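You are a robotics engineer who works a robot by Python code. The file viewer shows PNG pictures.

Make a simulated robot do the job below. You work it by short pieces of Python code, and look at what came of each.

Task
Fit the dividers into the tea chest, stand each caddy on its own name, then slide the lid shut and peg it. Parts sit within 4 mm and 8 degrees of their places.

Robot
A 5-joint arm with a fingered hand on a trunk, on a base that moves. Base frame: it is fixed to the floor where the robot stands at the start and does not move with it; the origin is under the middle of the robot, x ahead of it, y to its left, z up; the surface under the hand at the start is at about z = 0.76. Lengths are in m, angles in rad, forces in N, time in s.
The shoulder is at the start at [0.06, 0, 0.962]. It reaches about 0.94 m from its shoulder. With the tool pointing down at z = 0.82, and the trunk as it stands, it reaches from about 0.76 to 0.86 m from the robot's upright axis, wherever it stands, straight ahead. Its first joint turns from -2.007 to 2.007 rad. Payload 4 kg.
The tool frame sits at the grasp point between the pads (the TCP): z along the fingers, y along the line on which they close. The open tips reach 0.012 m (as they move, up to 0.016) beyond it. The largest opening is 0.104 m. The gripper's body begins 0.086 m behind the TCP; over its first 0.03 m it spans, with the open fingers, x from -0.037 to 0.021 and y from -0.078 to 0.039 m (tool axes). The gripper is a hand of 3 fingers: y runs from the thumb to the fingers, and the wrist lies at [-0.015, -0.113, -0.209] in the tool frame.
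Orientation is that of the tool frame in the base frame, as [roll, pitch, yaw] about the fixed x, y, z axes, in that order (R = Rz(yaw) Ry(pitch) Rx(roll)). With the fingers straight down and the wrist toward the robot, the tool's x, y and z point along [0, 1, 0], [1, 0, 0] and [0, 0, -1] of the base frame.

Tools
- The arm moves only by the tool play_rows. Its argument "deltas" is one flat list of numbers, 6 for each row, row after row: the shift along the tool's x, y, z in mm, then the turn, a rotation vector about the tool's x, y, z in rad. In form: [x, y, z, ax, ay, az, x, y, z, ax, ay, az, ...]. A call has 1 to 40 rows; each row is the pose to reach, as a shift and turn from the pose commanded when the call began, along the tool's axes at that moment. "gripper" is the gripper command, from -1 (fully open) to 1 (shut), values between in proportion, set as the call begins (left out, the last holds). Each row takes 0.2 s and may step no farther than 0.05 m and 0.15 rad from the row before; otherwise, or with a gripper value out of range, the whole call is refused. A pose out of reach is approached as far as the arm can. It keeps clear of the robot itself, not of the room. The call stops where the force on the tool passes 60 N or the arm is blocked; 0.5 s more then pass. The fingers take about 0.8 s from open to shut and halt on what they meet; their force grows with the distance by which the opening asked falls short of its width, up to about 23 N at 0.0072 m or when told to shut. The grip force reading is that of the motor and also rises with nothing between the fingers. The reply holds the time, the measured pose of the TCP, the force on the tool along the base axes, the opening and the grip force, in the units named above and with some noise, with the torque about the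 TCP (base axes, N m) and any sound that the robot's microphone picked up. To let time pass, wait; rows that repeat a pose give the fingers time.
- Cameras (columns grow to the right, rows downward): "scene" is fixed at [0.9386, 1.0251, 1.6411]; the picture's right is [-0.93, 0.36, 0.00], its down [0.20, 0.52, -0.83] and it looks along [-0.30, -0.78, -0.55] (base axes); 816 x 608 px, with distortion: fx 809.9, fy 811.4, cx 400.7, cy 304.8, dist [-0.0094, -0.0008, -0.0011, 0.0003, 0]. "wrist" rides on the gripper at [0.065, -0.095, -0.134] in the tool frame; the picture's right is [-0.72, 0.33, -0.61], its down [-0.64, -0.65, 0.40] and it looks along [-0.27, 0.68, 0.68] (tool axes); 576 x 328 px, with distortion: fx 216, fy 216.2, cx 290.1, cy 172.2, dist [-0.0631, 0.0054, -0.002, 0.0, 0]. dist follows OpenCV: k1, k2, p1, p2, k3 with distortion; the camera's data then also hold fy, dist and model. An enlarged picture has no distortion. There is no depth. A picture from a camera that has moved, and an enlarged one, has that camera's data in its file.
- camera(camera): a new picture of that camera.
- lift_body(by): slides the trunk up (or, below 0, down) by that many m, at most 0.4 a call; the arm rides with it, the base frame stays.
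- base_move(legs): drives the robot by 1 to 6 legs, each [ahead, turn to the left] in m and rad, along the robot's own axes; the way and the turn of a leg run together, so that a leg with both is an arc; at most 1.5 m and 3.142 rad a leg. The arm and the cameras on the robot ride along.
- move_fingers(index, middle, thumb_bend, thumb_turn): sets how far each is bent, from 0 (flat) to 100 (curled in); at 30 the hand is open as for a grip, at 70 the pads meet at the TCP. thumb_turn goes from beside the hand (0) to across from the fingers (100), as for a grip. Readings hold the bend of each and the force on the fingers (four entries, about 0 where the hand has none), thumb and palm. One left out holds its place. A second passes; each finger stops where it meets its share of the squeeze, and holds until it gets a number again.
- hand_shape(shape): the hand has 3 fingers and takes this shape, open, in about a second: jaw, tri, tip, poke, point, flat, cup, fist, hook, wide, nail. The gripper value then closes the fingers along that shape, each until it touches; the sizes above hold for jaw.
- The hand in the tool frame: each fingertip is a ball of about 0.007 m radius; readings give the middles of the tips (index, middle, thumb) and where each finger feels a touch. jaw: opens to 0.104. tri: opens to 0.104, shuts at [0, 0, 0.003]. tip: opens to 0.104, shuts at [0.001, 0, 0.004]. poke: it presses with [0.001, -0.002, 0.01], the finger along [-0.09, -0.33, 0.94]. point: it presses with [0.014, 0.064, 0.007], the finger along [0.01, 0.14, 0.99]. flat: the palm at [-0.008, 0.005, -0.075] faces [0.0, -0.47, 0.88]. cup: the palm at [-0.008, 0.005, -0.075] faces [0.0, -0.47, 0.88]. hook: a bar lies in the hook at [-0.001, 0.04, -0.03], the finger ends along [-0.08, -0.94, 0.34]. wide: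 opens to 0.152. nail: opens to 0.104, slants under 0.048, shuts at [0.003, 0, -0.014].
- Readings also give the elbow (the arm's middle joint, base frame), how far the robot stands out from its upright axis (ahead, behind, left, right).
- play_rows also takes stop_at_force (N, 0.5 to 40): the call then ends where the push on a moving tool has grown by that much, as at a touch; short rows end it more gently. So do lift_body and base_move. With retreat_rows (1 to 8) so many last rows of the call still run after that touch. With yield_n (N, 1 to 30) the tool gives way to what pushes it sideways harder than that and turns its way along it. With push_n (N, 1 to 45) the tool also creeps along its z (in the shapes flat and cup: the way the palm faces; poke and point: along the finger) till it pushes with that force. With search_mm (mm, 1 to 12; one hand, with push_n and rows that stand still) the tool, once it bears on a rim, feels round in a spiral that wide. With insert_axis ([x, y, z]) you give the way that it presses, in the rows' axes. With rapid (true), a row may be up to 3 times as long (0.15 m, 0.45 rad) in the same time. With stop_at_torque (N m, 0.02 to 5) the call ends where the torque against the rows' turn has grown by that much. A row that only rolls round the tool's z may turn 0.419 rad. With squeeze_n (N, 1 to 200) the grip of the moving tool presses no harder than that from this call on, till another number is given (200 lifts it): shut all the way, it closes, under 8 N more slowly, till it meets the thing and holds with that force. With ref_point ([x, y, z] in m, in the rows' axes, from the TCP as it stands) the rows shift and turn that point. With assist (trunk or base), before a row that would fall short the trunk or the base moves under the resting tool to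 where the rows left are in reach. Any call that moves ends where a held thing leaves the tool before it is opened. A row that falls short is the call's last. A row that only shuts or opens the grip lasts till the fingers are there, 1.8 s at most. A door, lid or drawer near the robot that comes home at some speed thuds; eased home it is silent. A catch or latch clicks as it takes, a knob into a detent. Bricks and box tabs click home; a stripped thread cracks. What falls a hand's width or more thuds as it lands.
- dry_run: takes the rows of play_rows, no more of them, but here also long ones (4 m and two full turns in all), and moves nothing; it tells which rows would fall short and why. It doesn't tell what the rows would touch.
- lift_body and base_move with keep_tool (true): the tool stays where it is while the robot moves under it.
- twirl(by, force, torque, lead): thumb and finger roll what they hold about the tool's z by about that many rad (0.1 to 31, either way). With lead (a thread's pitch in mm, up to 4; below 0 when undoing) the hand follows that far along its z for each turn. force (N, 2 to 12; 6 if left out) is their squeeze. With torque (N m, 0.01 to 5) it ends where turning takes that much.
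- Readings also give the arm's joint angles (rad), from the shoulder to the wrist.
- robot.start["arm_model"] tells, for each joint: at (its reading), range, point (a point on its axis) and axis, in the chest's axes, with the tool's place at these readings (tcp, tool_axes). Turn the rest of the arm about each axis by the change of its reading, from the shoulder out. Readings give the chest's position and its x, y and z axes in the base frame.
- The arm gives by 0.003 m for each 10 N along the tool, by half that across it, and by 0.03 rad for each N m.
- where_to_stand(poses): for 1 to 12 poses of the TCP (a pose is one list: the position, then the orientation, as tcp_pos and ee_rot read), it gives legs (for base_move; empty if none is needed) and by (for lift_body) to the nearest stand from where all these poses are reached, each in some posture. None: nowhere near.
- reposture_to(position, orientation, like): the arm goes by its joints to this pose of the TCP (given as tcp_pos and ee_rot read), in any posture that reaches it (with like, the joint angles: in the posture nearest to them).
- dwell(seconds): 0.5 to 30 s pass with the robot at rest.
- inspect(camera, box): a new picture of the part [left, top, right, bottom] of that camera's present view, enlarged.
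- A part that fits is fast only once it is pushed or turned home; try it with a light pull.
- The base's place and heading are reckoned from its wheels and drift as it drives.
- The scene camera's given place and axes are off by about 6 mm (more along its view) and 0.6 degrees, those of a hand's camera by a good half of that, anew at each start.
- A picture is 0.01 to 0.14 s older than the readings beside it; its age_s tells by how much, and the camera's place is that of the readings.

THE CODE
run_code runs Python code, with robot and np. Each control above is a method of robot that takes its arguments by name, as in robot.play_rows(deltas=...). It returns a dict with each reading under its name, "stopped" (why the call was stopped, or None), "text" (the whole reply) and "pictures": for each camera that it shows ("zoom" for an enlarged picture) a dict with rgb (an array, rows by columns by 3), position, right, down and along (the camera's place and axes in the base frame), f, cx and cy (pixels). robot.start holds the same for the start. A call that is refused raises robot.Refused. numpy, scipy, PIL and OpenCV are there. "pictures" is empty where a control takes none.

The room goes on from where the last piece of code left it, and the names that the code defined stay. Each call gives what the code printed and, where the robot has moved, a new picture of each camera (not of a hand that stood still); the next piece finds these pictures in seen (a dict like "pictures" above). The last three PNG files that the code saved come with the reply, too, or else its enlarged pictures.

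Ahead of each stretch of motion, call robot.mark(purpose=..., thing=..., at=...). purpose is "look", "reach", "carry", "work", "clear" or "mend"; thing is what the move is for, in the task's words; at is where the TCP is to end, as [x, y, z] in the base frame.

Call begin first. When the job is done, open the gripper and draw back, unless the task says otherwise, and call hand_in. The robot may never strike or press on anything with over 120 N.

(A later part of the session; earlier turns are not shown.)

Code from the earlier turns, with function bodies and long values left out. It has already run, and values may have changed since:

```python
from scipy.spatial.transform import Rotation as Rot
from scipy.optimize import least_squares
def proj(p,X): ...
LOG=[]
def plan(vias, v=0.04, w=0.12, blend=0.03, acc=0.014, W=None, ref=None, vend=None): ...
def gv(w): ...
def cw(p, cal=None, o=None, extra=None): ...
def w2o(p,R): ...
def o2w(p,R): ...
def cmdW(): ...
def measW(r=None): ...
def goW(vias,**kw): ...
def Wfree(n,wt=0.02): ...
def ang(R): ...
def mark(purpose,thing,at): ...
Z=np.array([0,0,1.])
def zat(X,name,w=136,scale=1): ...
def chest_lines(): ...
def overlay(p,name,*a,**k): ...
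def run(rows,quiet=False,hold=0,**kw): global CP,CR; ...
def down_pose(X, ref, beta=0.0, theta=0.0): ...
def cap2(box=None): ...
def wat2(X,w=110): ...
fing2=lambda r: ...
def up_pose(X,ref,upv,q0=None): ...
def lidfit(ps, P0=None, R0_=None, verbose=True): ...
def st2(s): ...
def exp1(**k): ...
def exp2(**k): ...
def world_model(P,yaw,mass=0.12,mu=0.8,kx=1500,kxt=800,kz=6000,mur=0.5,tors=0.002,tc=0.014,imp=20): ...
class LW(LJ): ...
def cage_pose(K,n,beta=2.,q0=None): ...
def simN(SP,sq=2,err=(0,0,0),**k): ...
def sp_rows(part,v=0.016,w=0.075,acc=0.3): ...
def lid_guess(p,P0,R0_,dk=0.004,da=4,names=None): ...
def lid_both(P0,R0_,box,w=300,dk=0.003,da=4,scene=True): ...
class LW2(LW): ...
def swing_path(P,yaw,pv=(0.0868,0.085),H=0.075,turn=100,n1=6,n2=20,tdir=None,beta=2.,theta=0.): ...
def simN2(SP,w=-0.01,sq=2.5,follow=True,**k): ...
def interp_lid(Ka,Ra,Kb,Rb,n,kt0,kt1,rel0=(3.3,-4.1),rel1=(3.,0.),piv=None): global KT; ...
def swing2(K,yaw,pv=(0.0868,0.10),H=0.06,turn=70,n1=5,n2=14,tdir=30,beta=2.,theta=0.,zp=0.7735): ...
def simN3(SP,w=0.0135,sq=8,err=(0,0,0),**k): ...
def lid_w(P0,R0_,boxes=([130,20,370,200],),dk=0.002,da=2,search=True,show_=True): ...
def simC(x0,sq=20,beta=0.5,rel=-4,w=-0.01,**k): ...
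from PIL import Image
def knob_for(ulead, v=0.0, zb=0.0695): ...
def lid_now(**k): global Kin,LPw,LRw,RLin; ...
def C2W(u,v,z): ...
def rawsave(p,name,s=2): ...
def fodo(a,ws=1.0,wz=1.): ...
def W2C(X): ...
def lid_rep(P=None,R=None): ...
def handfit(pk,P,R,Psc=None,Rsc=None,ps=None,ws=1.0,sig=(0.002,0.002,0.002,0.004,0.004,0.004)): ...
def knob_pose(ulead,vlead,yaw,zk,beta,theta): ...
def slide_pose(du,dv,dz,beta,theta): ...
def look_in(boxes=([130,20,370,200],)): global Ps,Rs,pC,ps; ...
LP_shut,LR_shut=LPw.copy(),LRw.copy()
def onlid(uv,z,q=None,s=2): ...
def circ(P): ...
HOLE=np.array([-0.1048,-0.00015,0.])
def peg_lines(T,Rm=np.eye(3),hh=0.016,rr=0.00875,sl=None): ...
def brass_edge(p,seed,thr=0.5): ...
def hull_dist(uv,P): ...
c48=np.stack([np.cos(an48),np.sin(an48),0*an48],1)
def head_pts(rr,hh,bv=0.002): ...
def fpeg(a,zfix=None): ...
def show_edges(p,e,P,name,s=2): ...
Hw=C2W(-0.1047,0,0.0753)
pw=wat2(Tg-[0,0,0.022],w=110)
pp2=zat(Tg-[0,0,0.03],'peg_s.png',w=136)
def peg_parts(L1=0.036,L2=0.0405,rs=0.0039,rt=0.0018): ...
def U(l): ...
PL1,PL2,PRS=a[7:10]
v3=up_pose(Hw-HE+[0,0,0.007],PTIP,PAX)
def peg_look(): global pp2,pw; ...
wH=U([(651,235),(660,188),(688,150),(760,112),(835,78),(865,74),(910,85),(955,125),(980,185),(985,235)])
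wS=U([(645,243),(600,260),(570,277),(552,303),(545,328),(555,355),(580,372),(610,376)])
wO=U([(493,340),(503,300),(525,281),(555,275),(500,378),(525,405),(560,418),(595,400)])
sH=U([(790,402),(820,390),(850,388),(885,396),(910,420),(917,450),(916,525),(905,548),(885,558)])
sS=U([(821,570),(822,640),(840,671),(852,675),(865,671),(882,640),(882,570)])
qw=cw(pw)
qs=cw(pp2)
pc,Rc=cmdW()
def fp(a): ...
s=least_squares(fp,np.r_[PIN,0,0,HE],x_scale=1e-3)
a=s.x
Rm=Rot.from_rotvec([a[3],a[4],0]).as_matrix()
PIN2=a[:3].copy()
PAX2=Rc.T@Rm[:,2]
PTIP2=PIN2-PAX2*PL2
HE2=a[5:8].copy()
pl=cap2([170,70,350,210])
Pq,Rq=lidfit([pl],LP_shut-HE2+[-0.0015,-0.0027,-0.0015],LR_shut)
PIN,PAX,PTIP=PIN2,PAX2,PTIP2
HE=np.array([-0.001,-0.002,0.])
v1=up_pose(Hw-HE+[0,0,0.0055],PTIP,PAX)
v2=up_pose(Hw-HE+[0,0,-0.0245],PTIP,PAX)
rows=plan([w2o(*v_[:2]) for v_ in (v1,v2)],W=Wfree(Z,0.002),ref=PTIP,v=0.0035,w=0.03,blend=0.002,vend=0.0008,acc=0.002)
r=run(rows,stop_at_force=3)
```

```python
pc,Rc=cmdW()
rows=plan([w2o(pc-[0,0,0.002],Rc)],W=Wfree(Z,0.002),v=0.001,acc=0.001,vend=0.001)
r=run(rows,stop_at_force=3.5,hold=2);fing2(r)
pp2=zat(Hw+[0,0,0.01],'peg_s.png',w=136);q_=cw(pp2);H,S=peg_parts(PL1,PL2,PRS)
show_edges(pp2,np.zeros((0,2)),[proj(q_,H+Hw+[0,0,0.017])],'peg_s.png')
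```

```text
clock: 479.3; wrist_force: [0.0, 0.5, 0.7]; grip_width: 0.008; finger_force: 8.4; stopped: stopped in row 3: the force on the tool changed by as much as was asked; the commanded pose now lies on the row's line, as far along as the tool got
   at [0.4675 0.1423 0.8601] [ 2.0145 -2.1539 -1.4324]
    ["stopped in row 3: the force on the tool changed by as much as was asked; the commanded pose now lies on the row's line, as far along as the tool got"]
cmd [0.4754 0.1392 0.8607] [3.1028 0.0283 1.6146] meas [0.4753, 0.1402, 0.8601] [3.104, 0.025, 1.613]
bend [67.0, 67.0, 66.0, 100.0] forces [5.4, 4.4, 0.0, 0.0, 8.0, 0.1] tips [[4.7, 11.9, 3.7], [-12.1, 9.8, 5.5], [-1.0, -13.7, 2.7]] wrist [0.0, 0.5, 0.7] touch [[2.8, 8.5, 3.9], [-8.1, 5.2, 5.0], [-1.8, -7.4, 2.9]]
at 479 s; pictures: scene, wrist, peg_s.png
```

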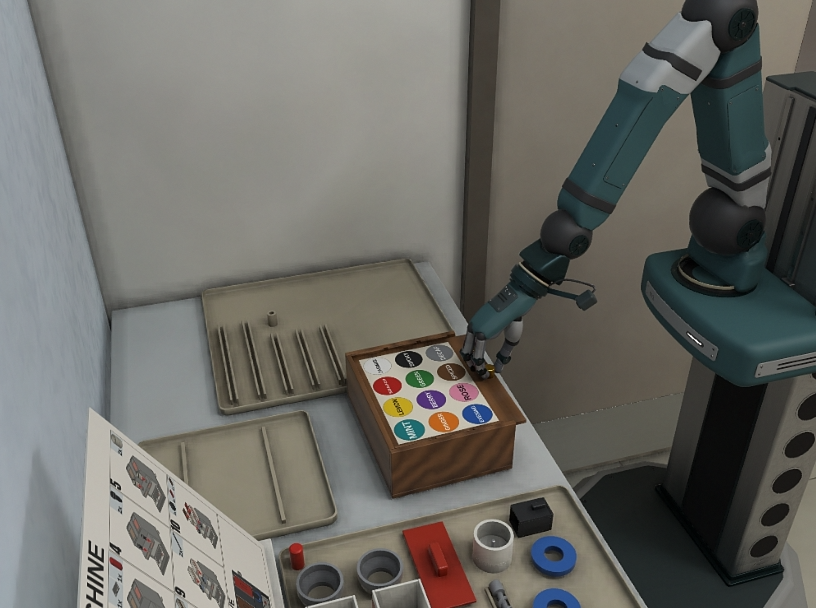

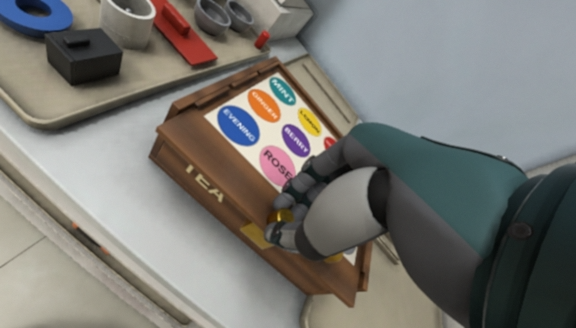

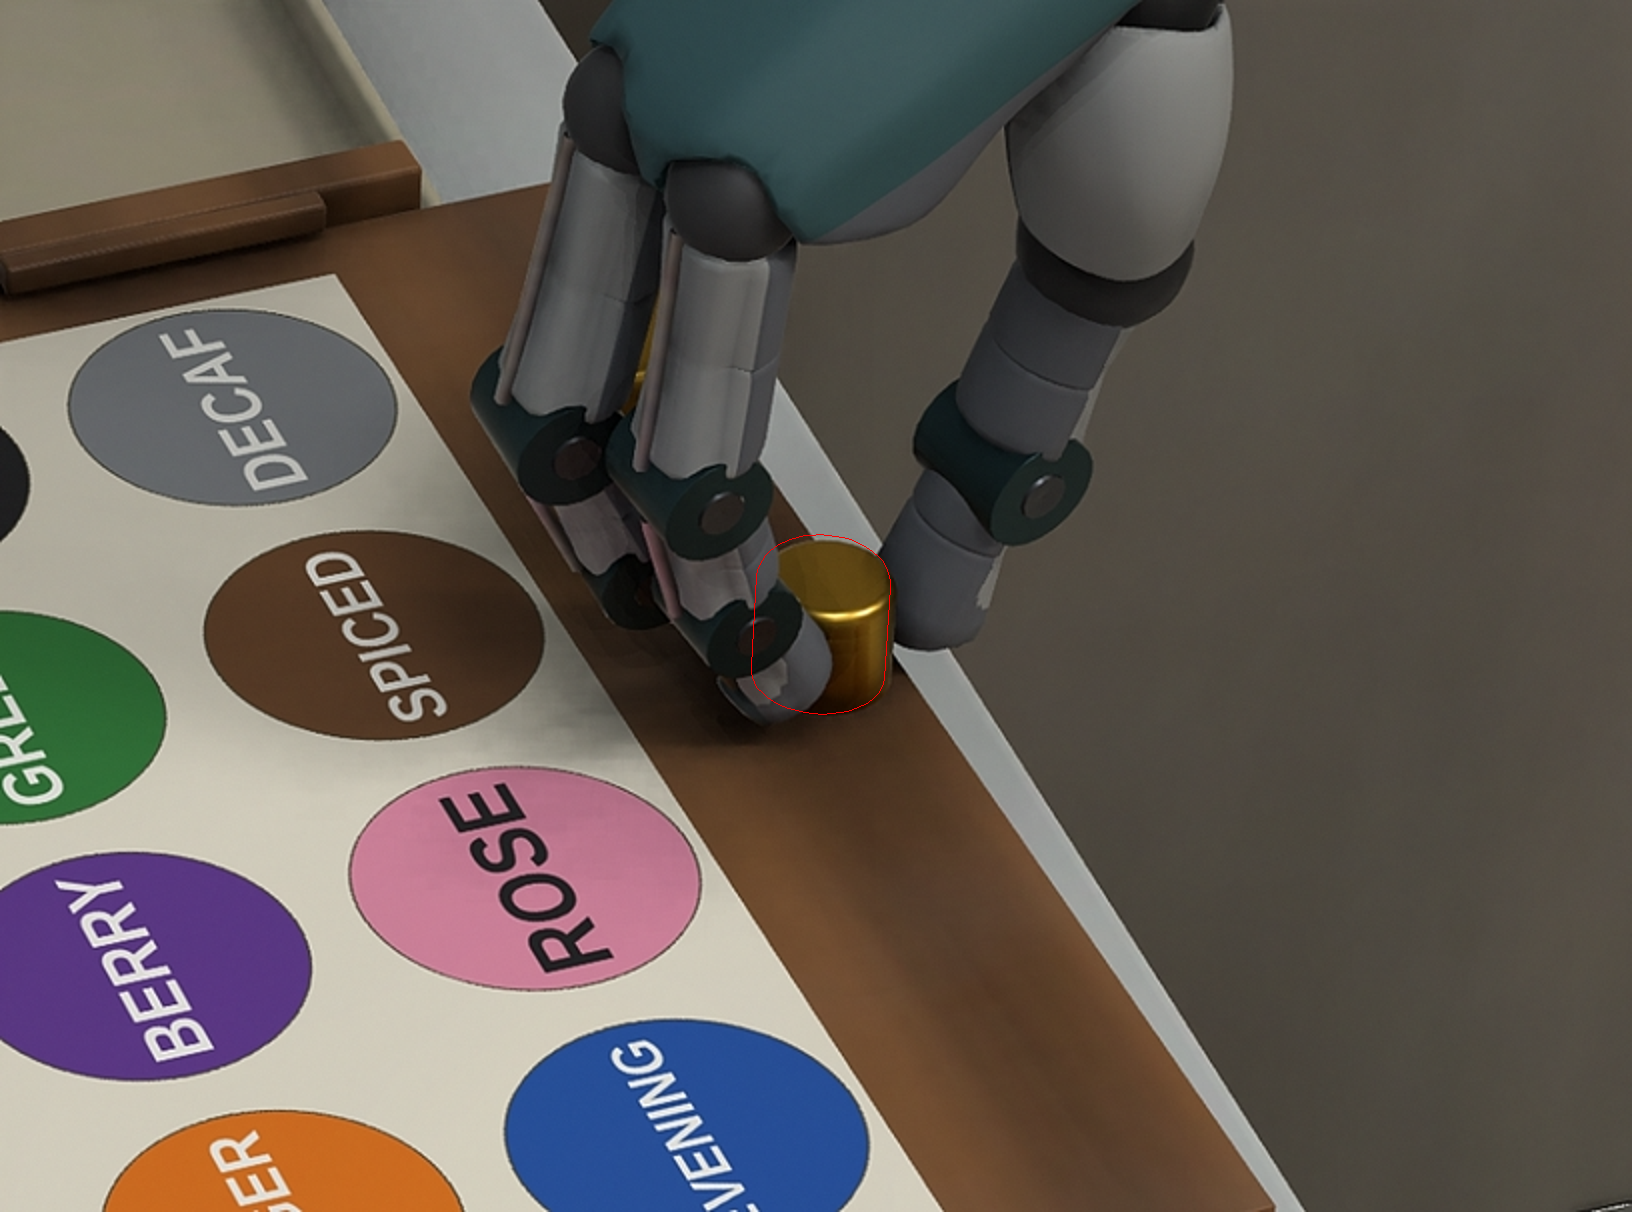

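```python
pc,Rc=cmdW();up_=down_pose(pc+[-0.01,0,0.14],np.zeros(3),0,0);print(up_[0],up_[2],up_[3])
mark('clear','peg',up_[0])
r=run([(CP,CR)],gripper=gv(0.034),squeeze_n=200);fing2(r);assert max(r['finger forces'])<0.8
mid=down_pose(pc+[0,0,0.04],np.zeros(3),-1.5,-1)
r=goW([mid[:2],up_[:2]],gripper=gv(0.09),pk=dict(v=0.035,acc=0.012,vend=0.012,blend=0.015,W=Wfree(Z,0.002)));fing2(r)
ps=zat(C2W(-0.02,0,0.06),'a_s.png',w=250);Ps,Rs=lidfit([ps],LP_shut,LR_shut);lid_rep(Ps,Rs);overlay(ps,'a_s.png',[chest_lines()[-8:]],scale=1.6)
pp2=zat(Hw+[0,0,0.01],'peg_s.png',w=136);q_=cw(pp2);show_edges(pp2,np.zeros((0,2)),[proj(q_,H+Hw+[0,0,0.017])],'peg_s.png')
pw=wat2(Hw+[0.03,0,0],w=200);rawsave(pw,'pw.png')
```

```text
[0.4577 0.1414 1.0007] [-0.0874 -0.1632  0.      2.3137  0.      0.3455 -0.    ] 1.399260465191465e-13
clock: 480.8; wrist_force: [0.2, 0.0, -0.2]; grip_width: 0.0338; finger_force: 0.0; stopped: None
   at [0.4671 0.1416 0.861 ] [ 1.7853 -2.2685 -1.4324]
    ['mean force: [0.02, 0.08, 0.69]']
bend [57.0, 57.0, 57.0, 100.0] forces [0.0, 0.1, 0.0, 0.0, 0.0, 0.1] tips [[6.0, 23.4, 4.6], [-11.2, 23.7, 4.4], [-0.7, -25.5, 3.2]] wrist [0.2, 0.0, -0.2] touch []
clock: 482.7; wrist_force: [0.4, 0.9, -0.3]; grip_width: 0.0922; finger_force: 0.1; stopped: None
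   at [0.4595 0.1427 1.0009] [ 0.0665 -0.034   0.    ]
bend [35.0, 35.0, 34.0, 98.0] forces [0.0, 0.0, 0.0, 0.0, 0.0, 0.0] tips [[6.2, 51.8, 3.7], [-12.1, 51.8, 4.3], [-0.2, -52.7, 3.4]] wrist [0.4, 0.9, -0.3] touch []
lid [0.5738 0.1359 0.8506] yaw,pitch,roll [-2.69 -0.05 -0.03] inliers 767 of 864
in chest: +v corner [ 88.4 117.   72.7] -v corner [  88.  -111.4   72.8] knob [-96.5 -46.9  78.4] ypr [-0.1  -0.05 -0.03]
at 483 s; pictures: scene, wrist, a_s.png, peg_s.png, pw.png
```

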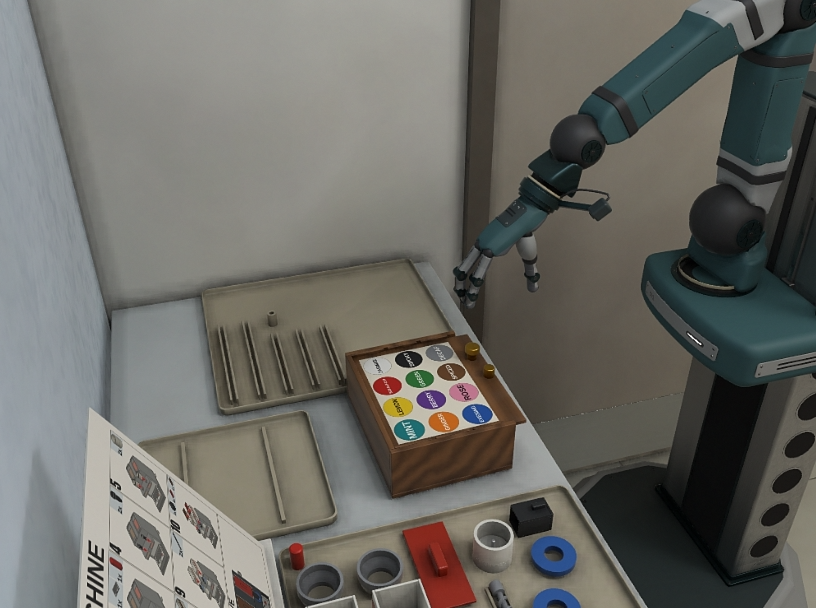

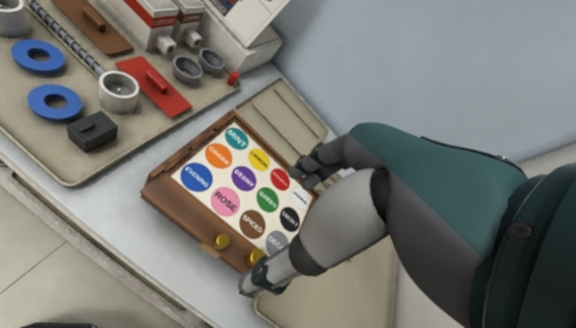

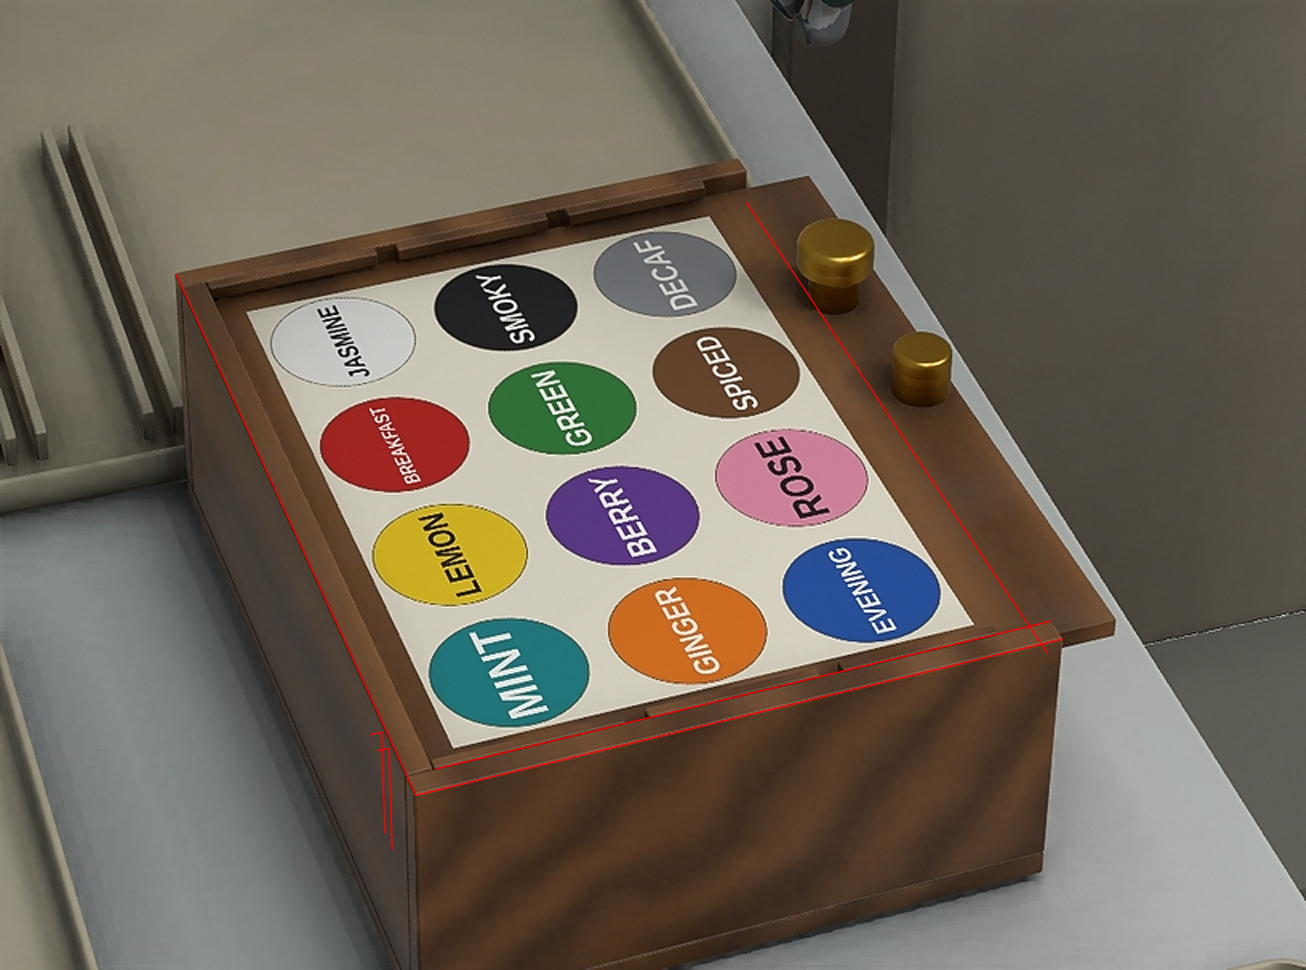

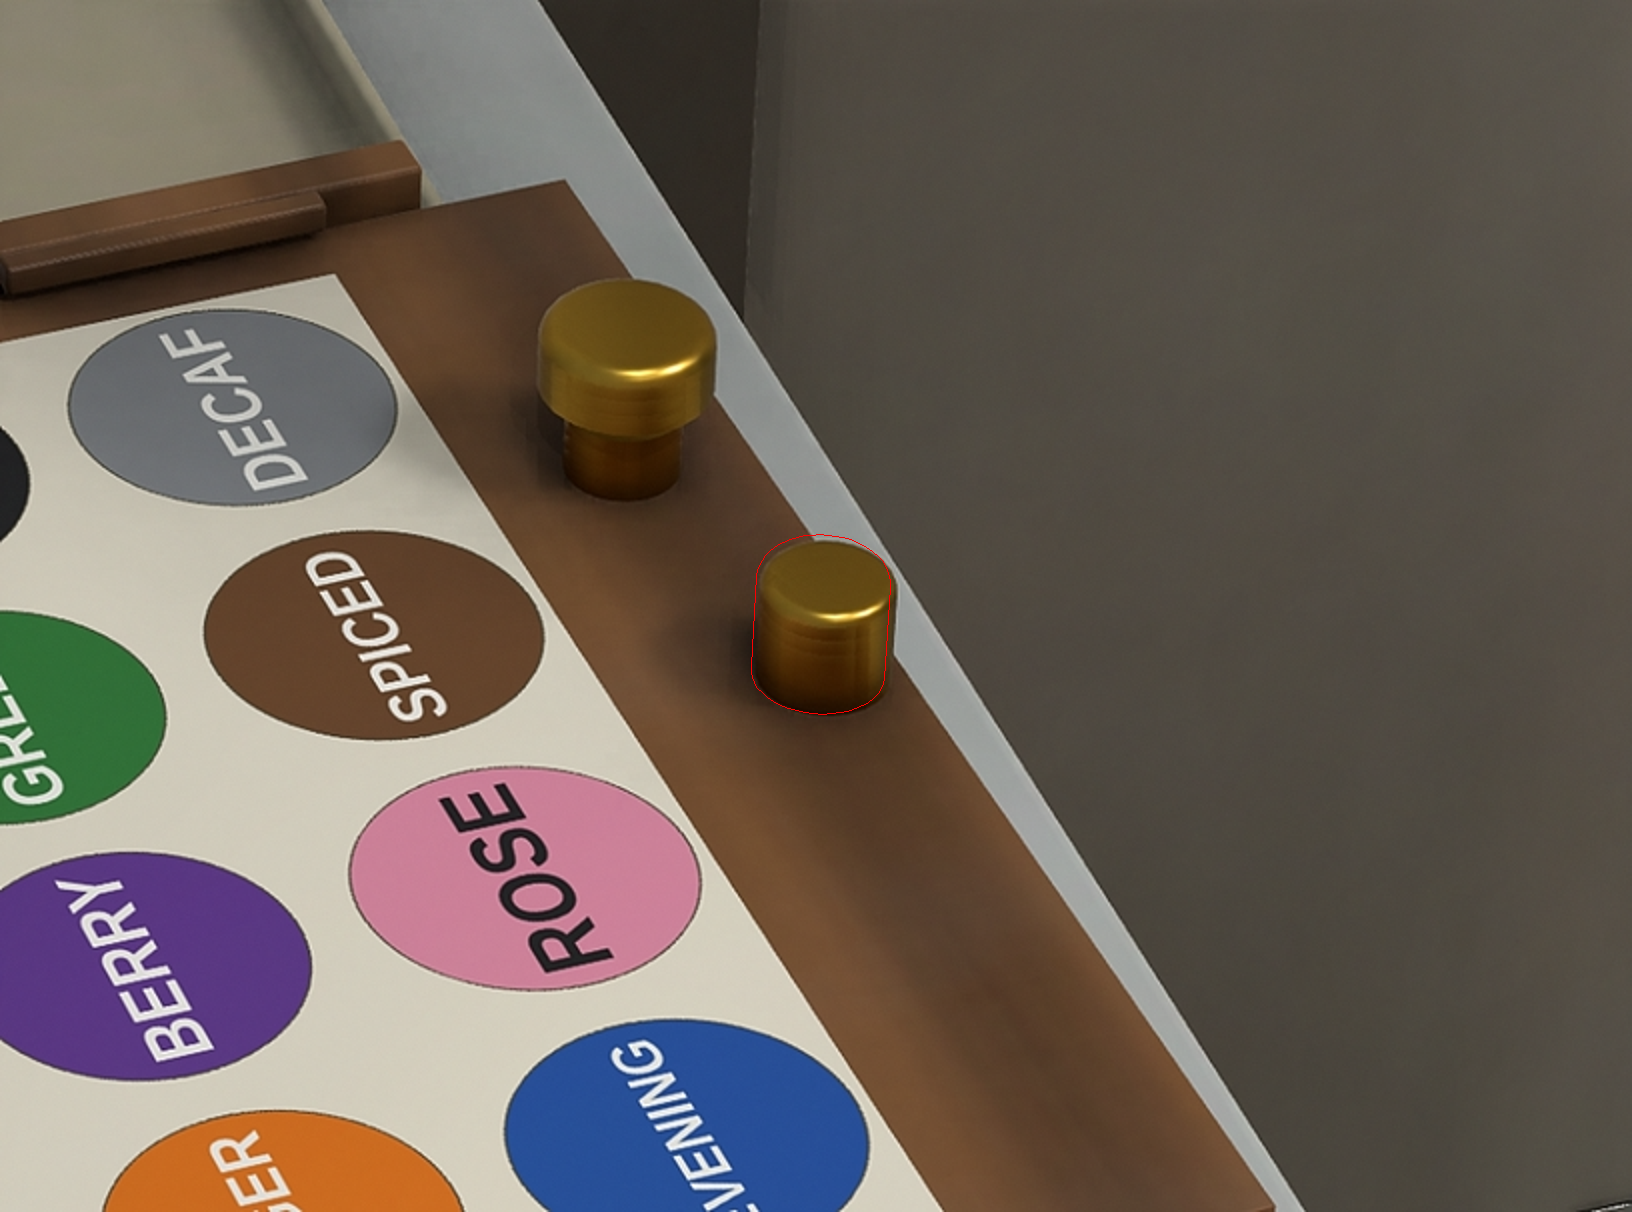

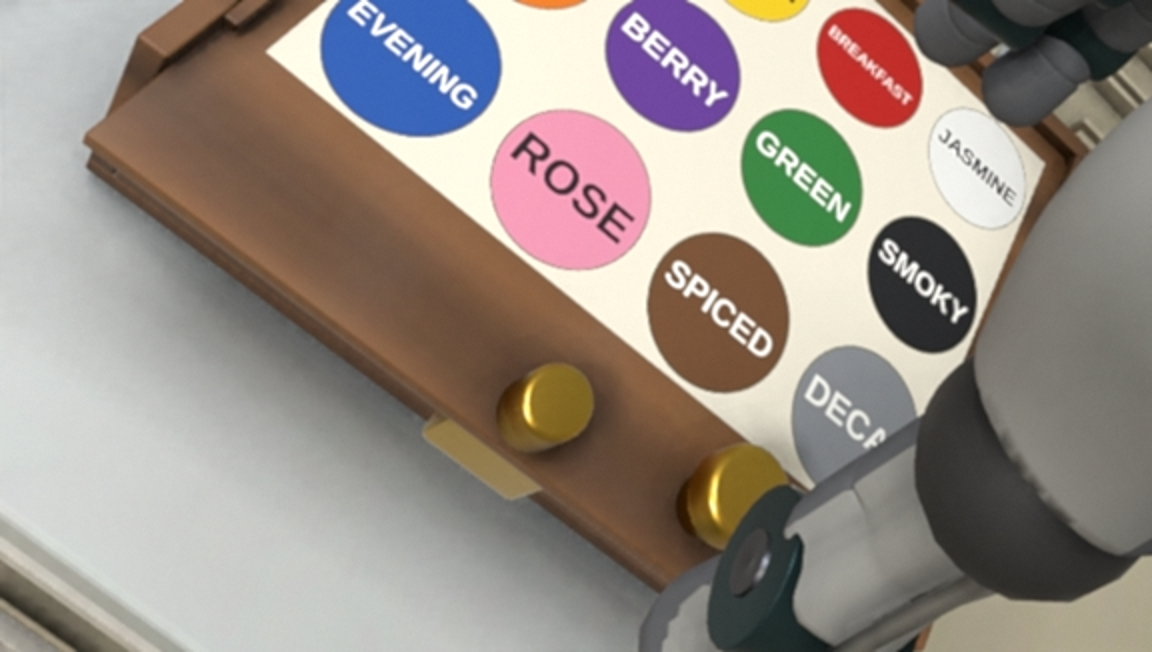

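```python
a0=robot.start['pictures']['scene']['rgb'];a1=robot.camera(camera='scene')['pictures']['scene']['rgb']
Image.fromarray(np.concatenate([a0[230:,60:680],a1[230:,60:680]],0)).resize((1240,1512),Image.BICUBIC).save('cmp.png')
print([l for l in LOG if 'sound' in l and l['sound']][-5:] if any('sound' in l for l in LOG) else 'no sound key')
print([(l['clock'],[x for x in l['text'].split('\n') if 'sound' in x or 'heard' in x or 'thud' in x]) for l in LOG if 'text' in l and any(k in l['text'] for k in ('sound','heard','thud'))])
```

```text
no sound key
[]
at 483 s; pictures: cmp.png
```

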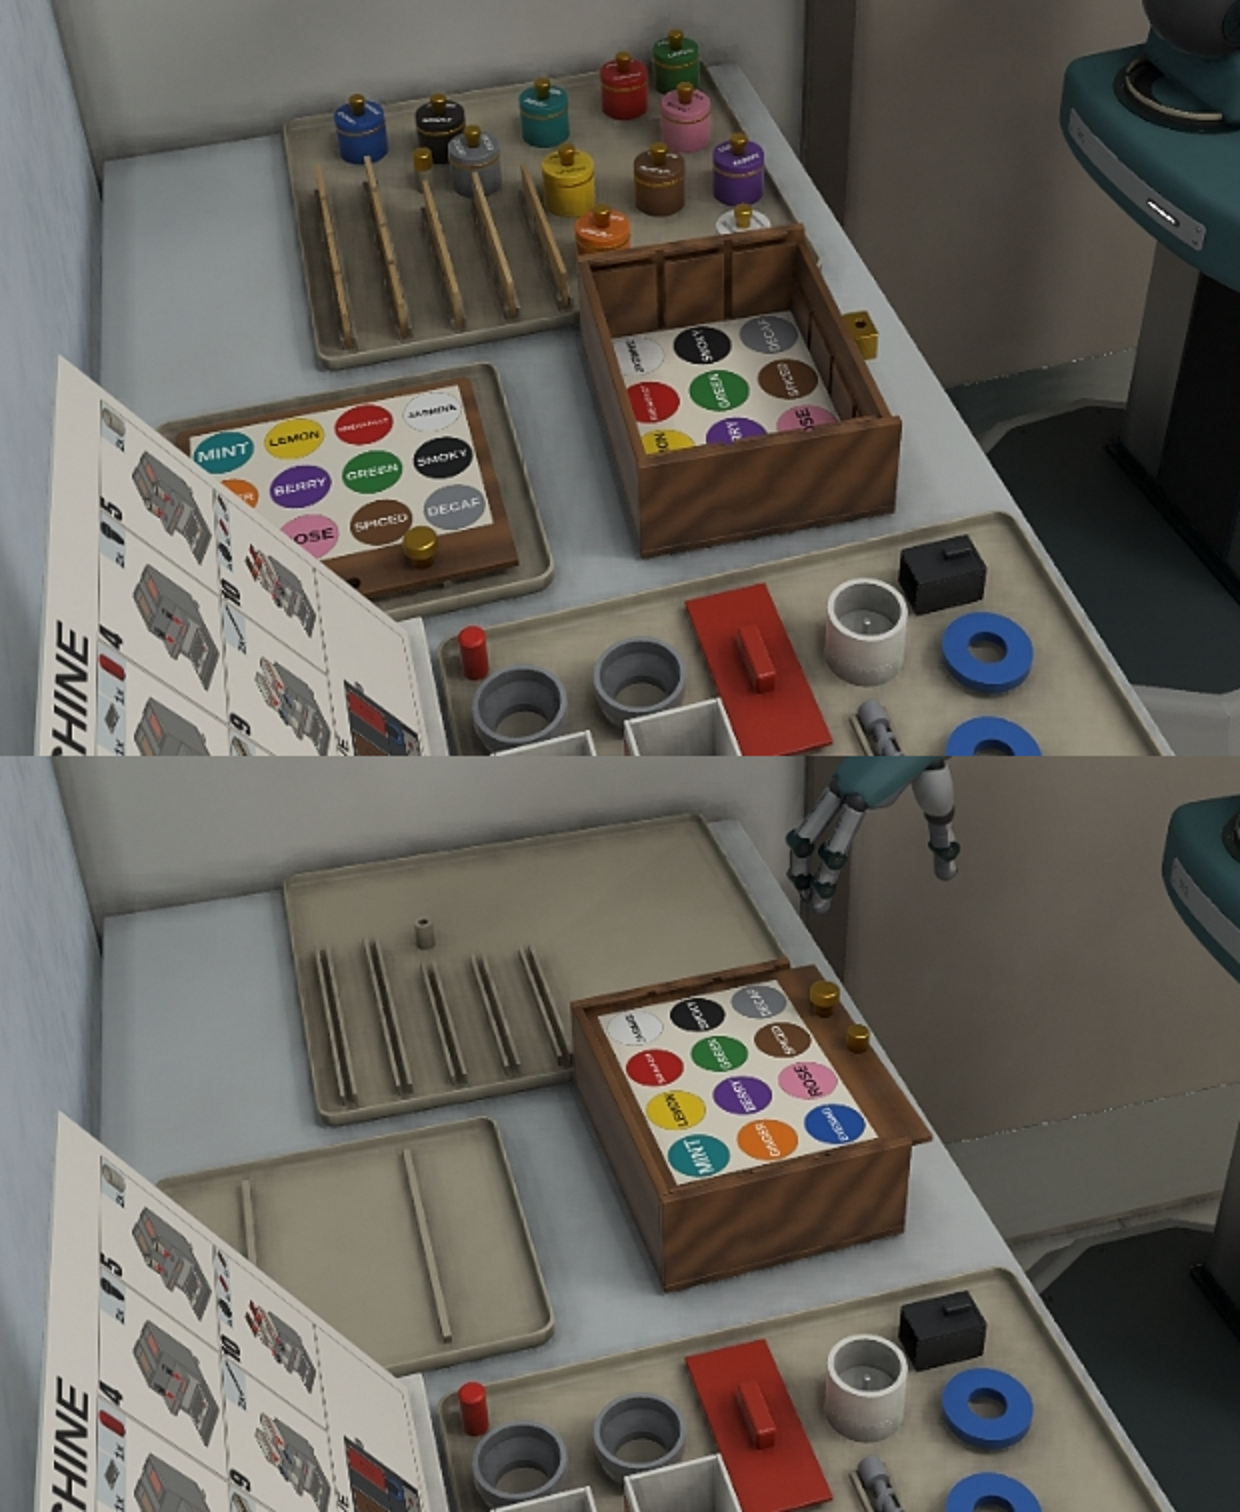

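Request:
hand_in()

```text
Handed in.
```

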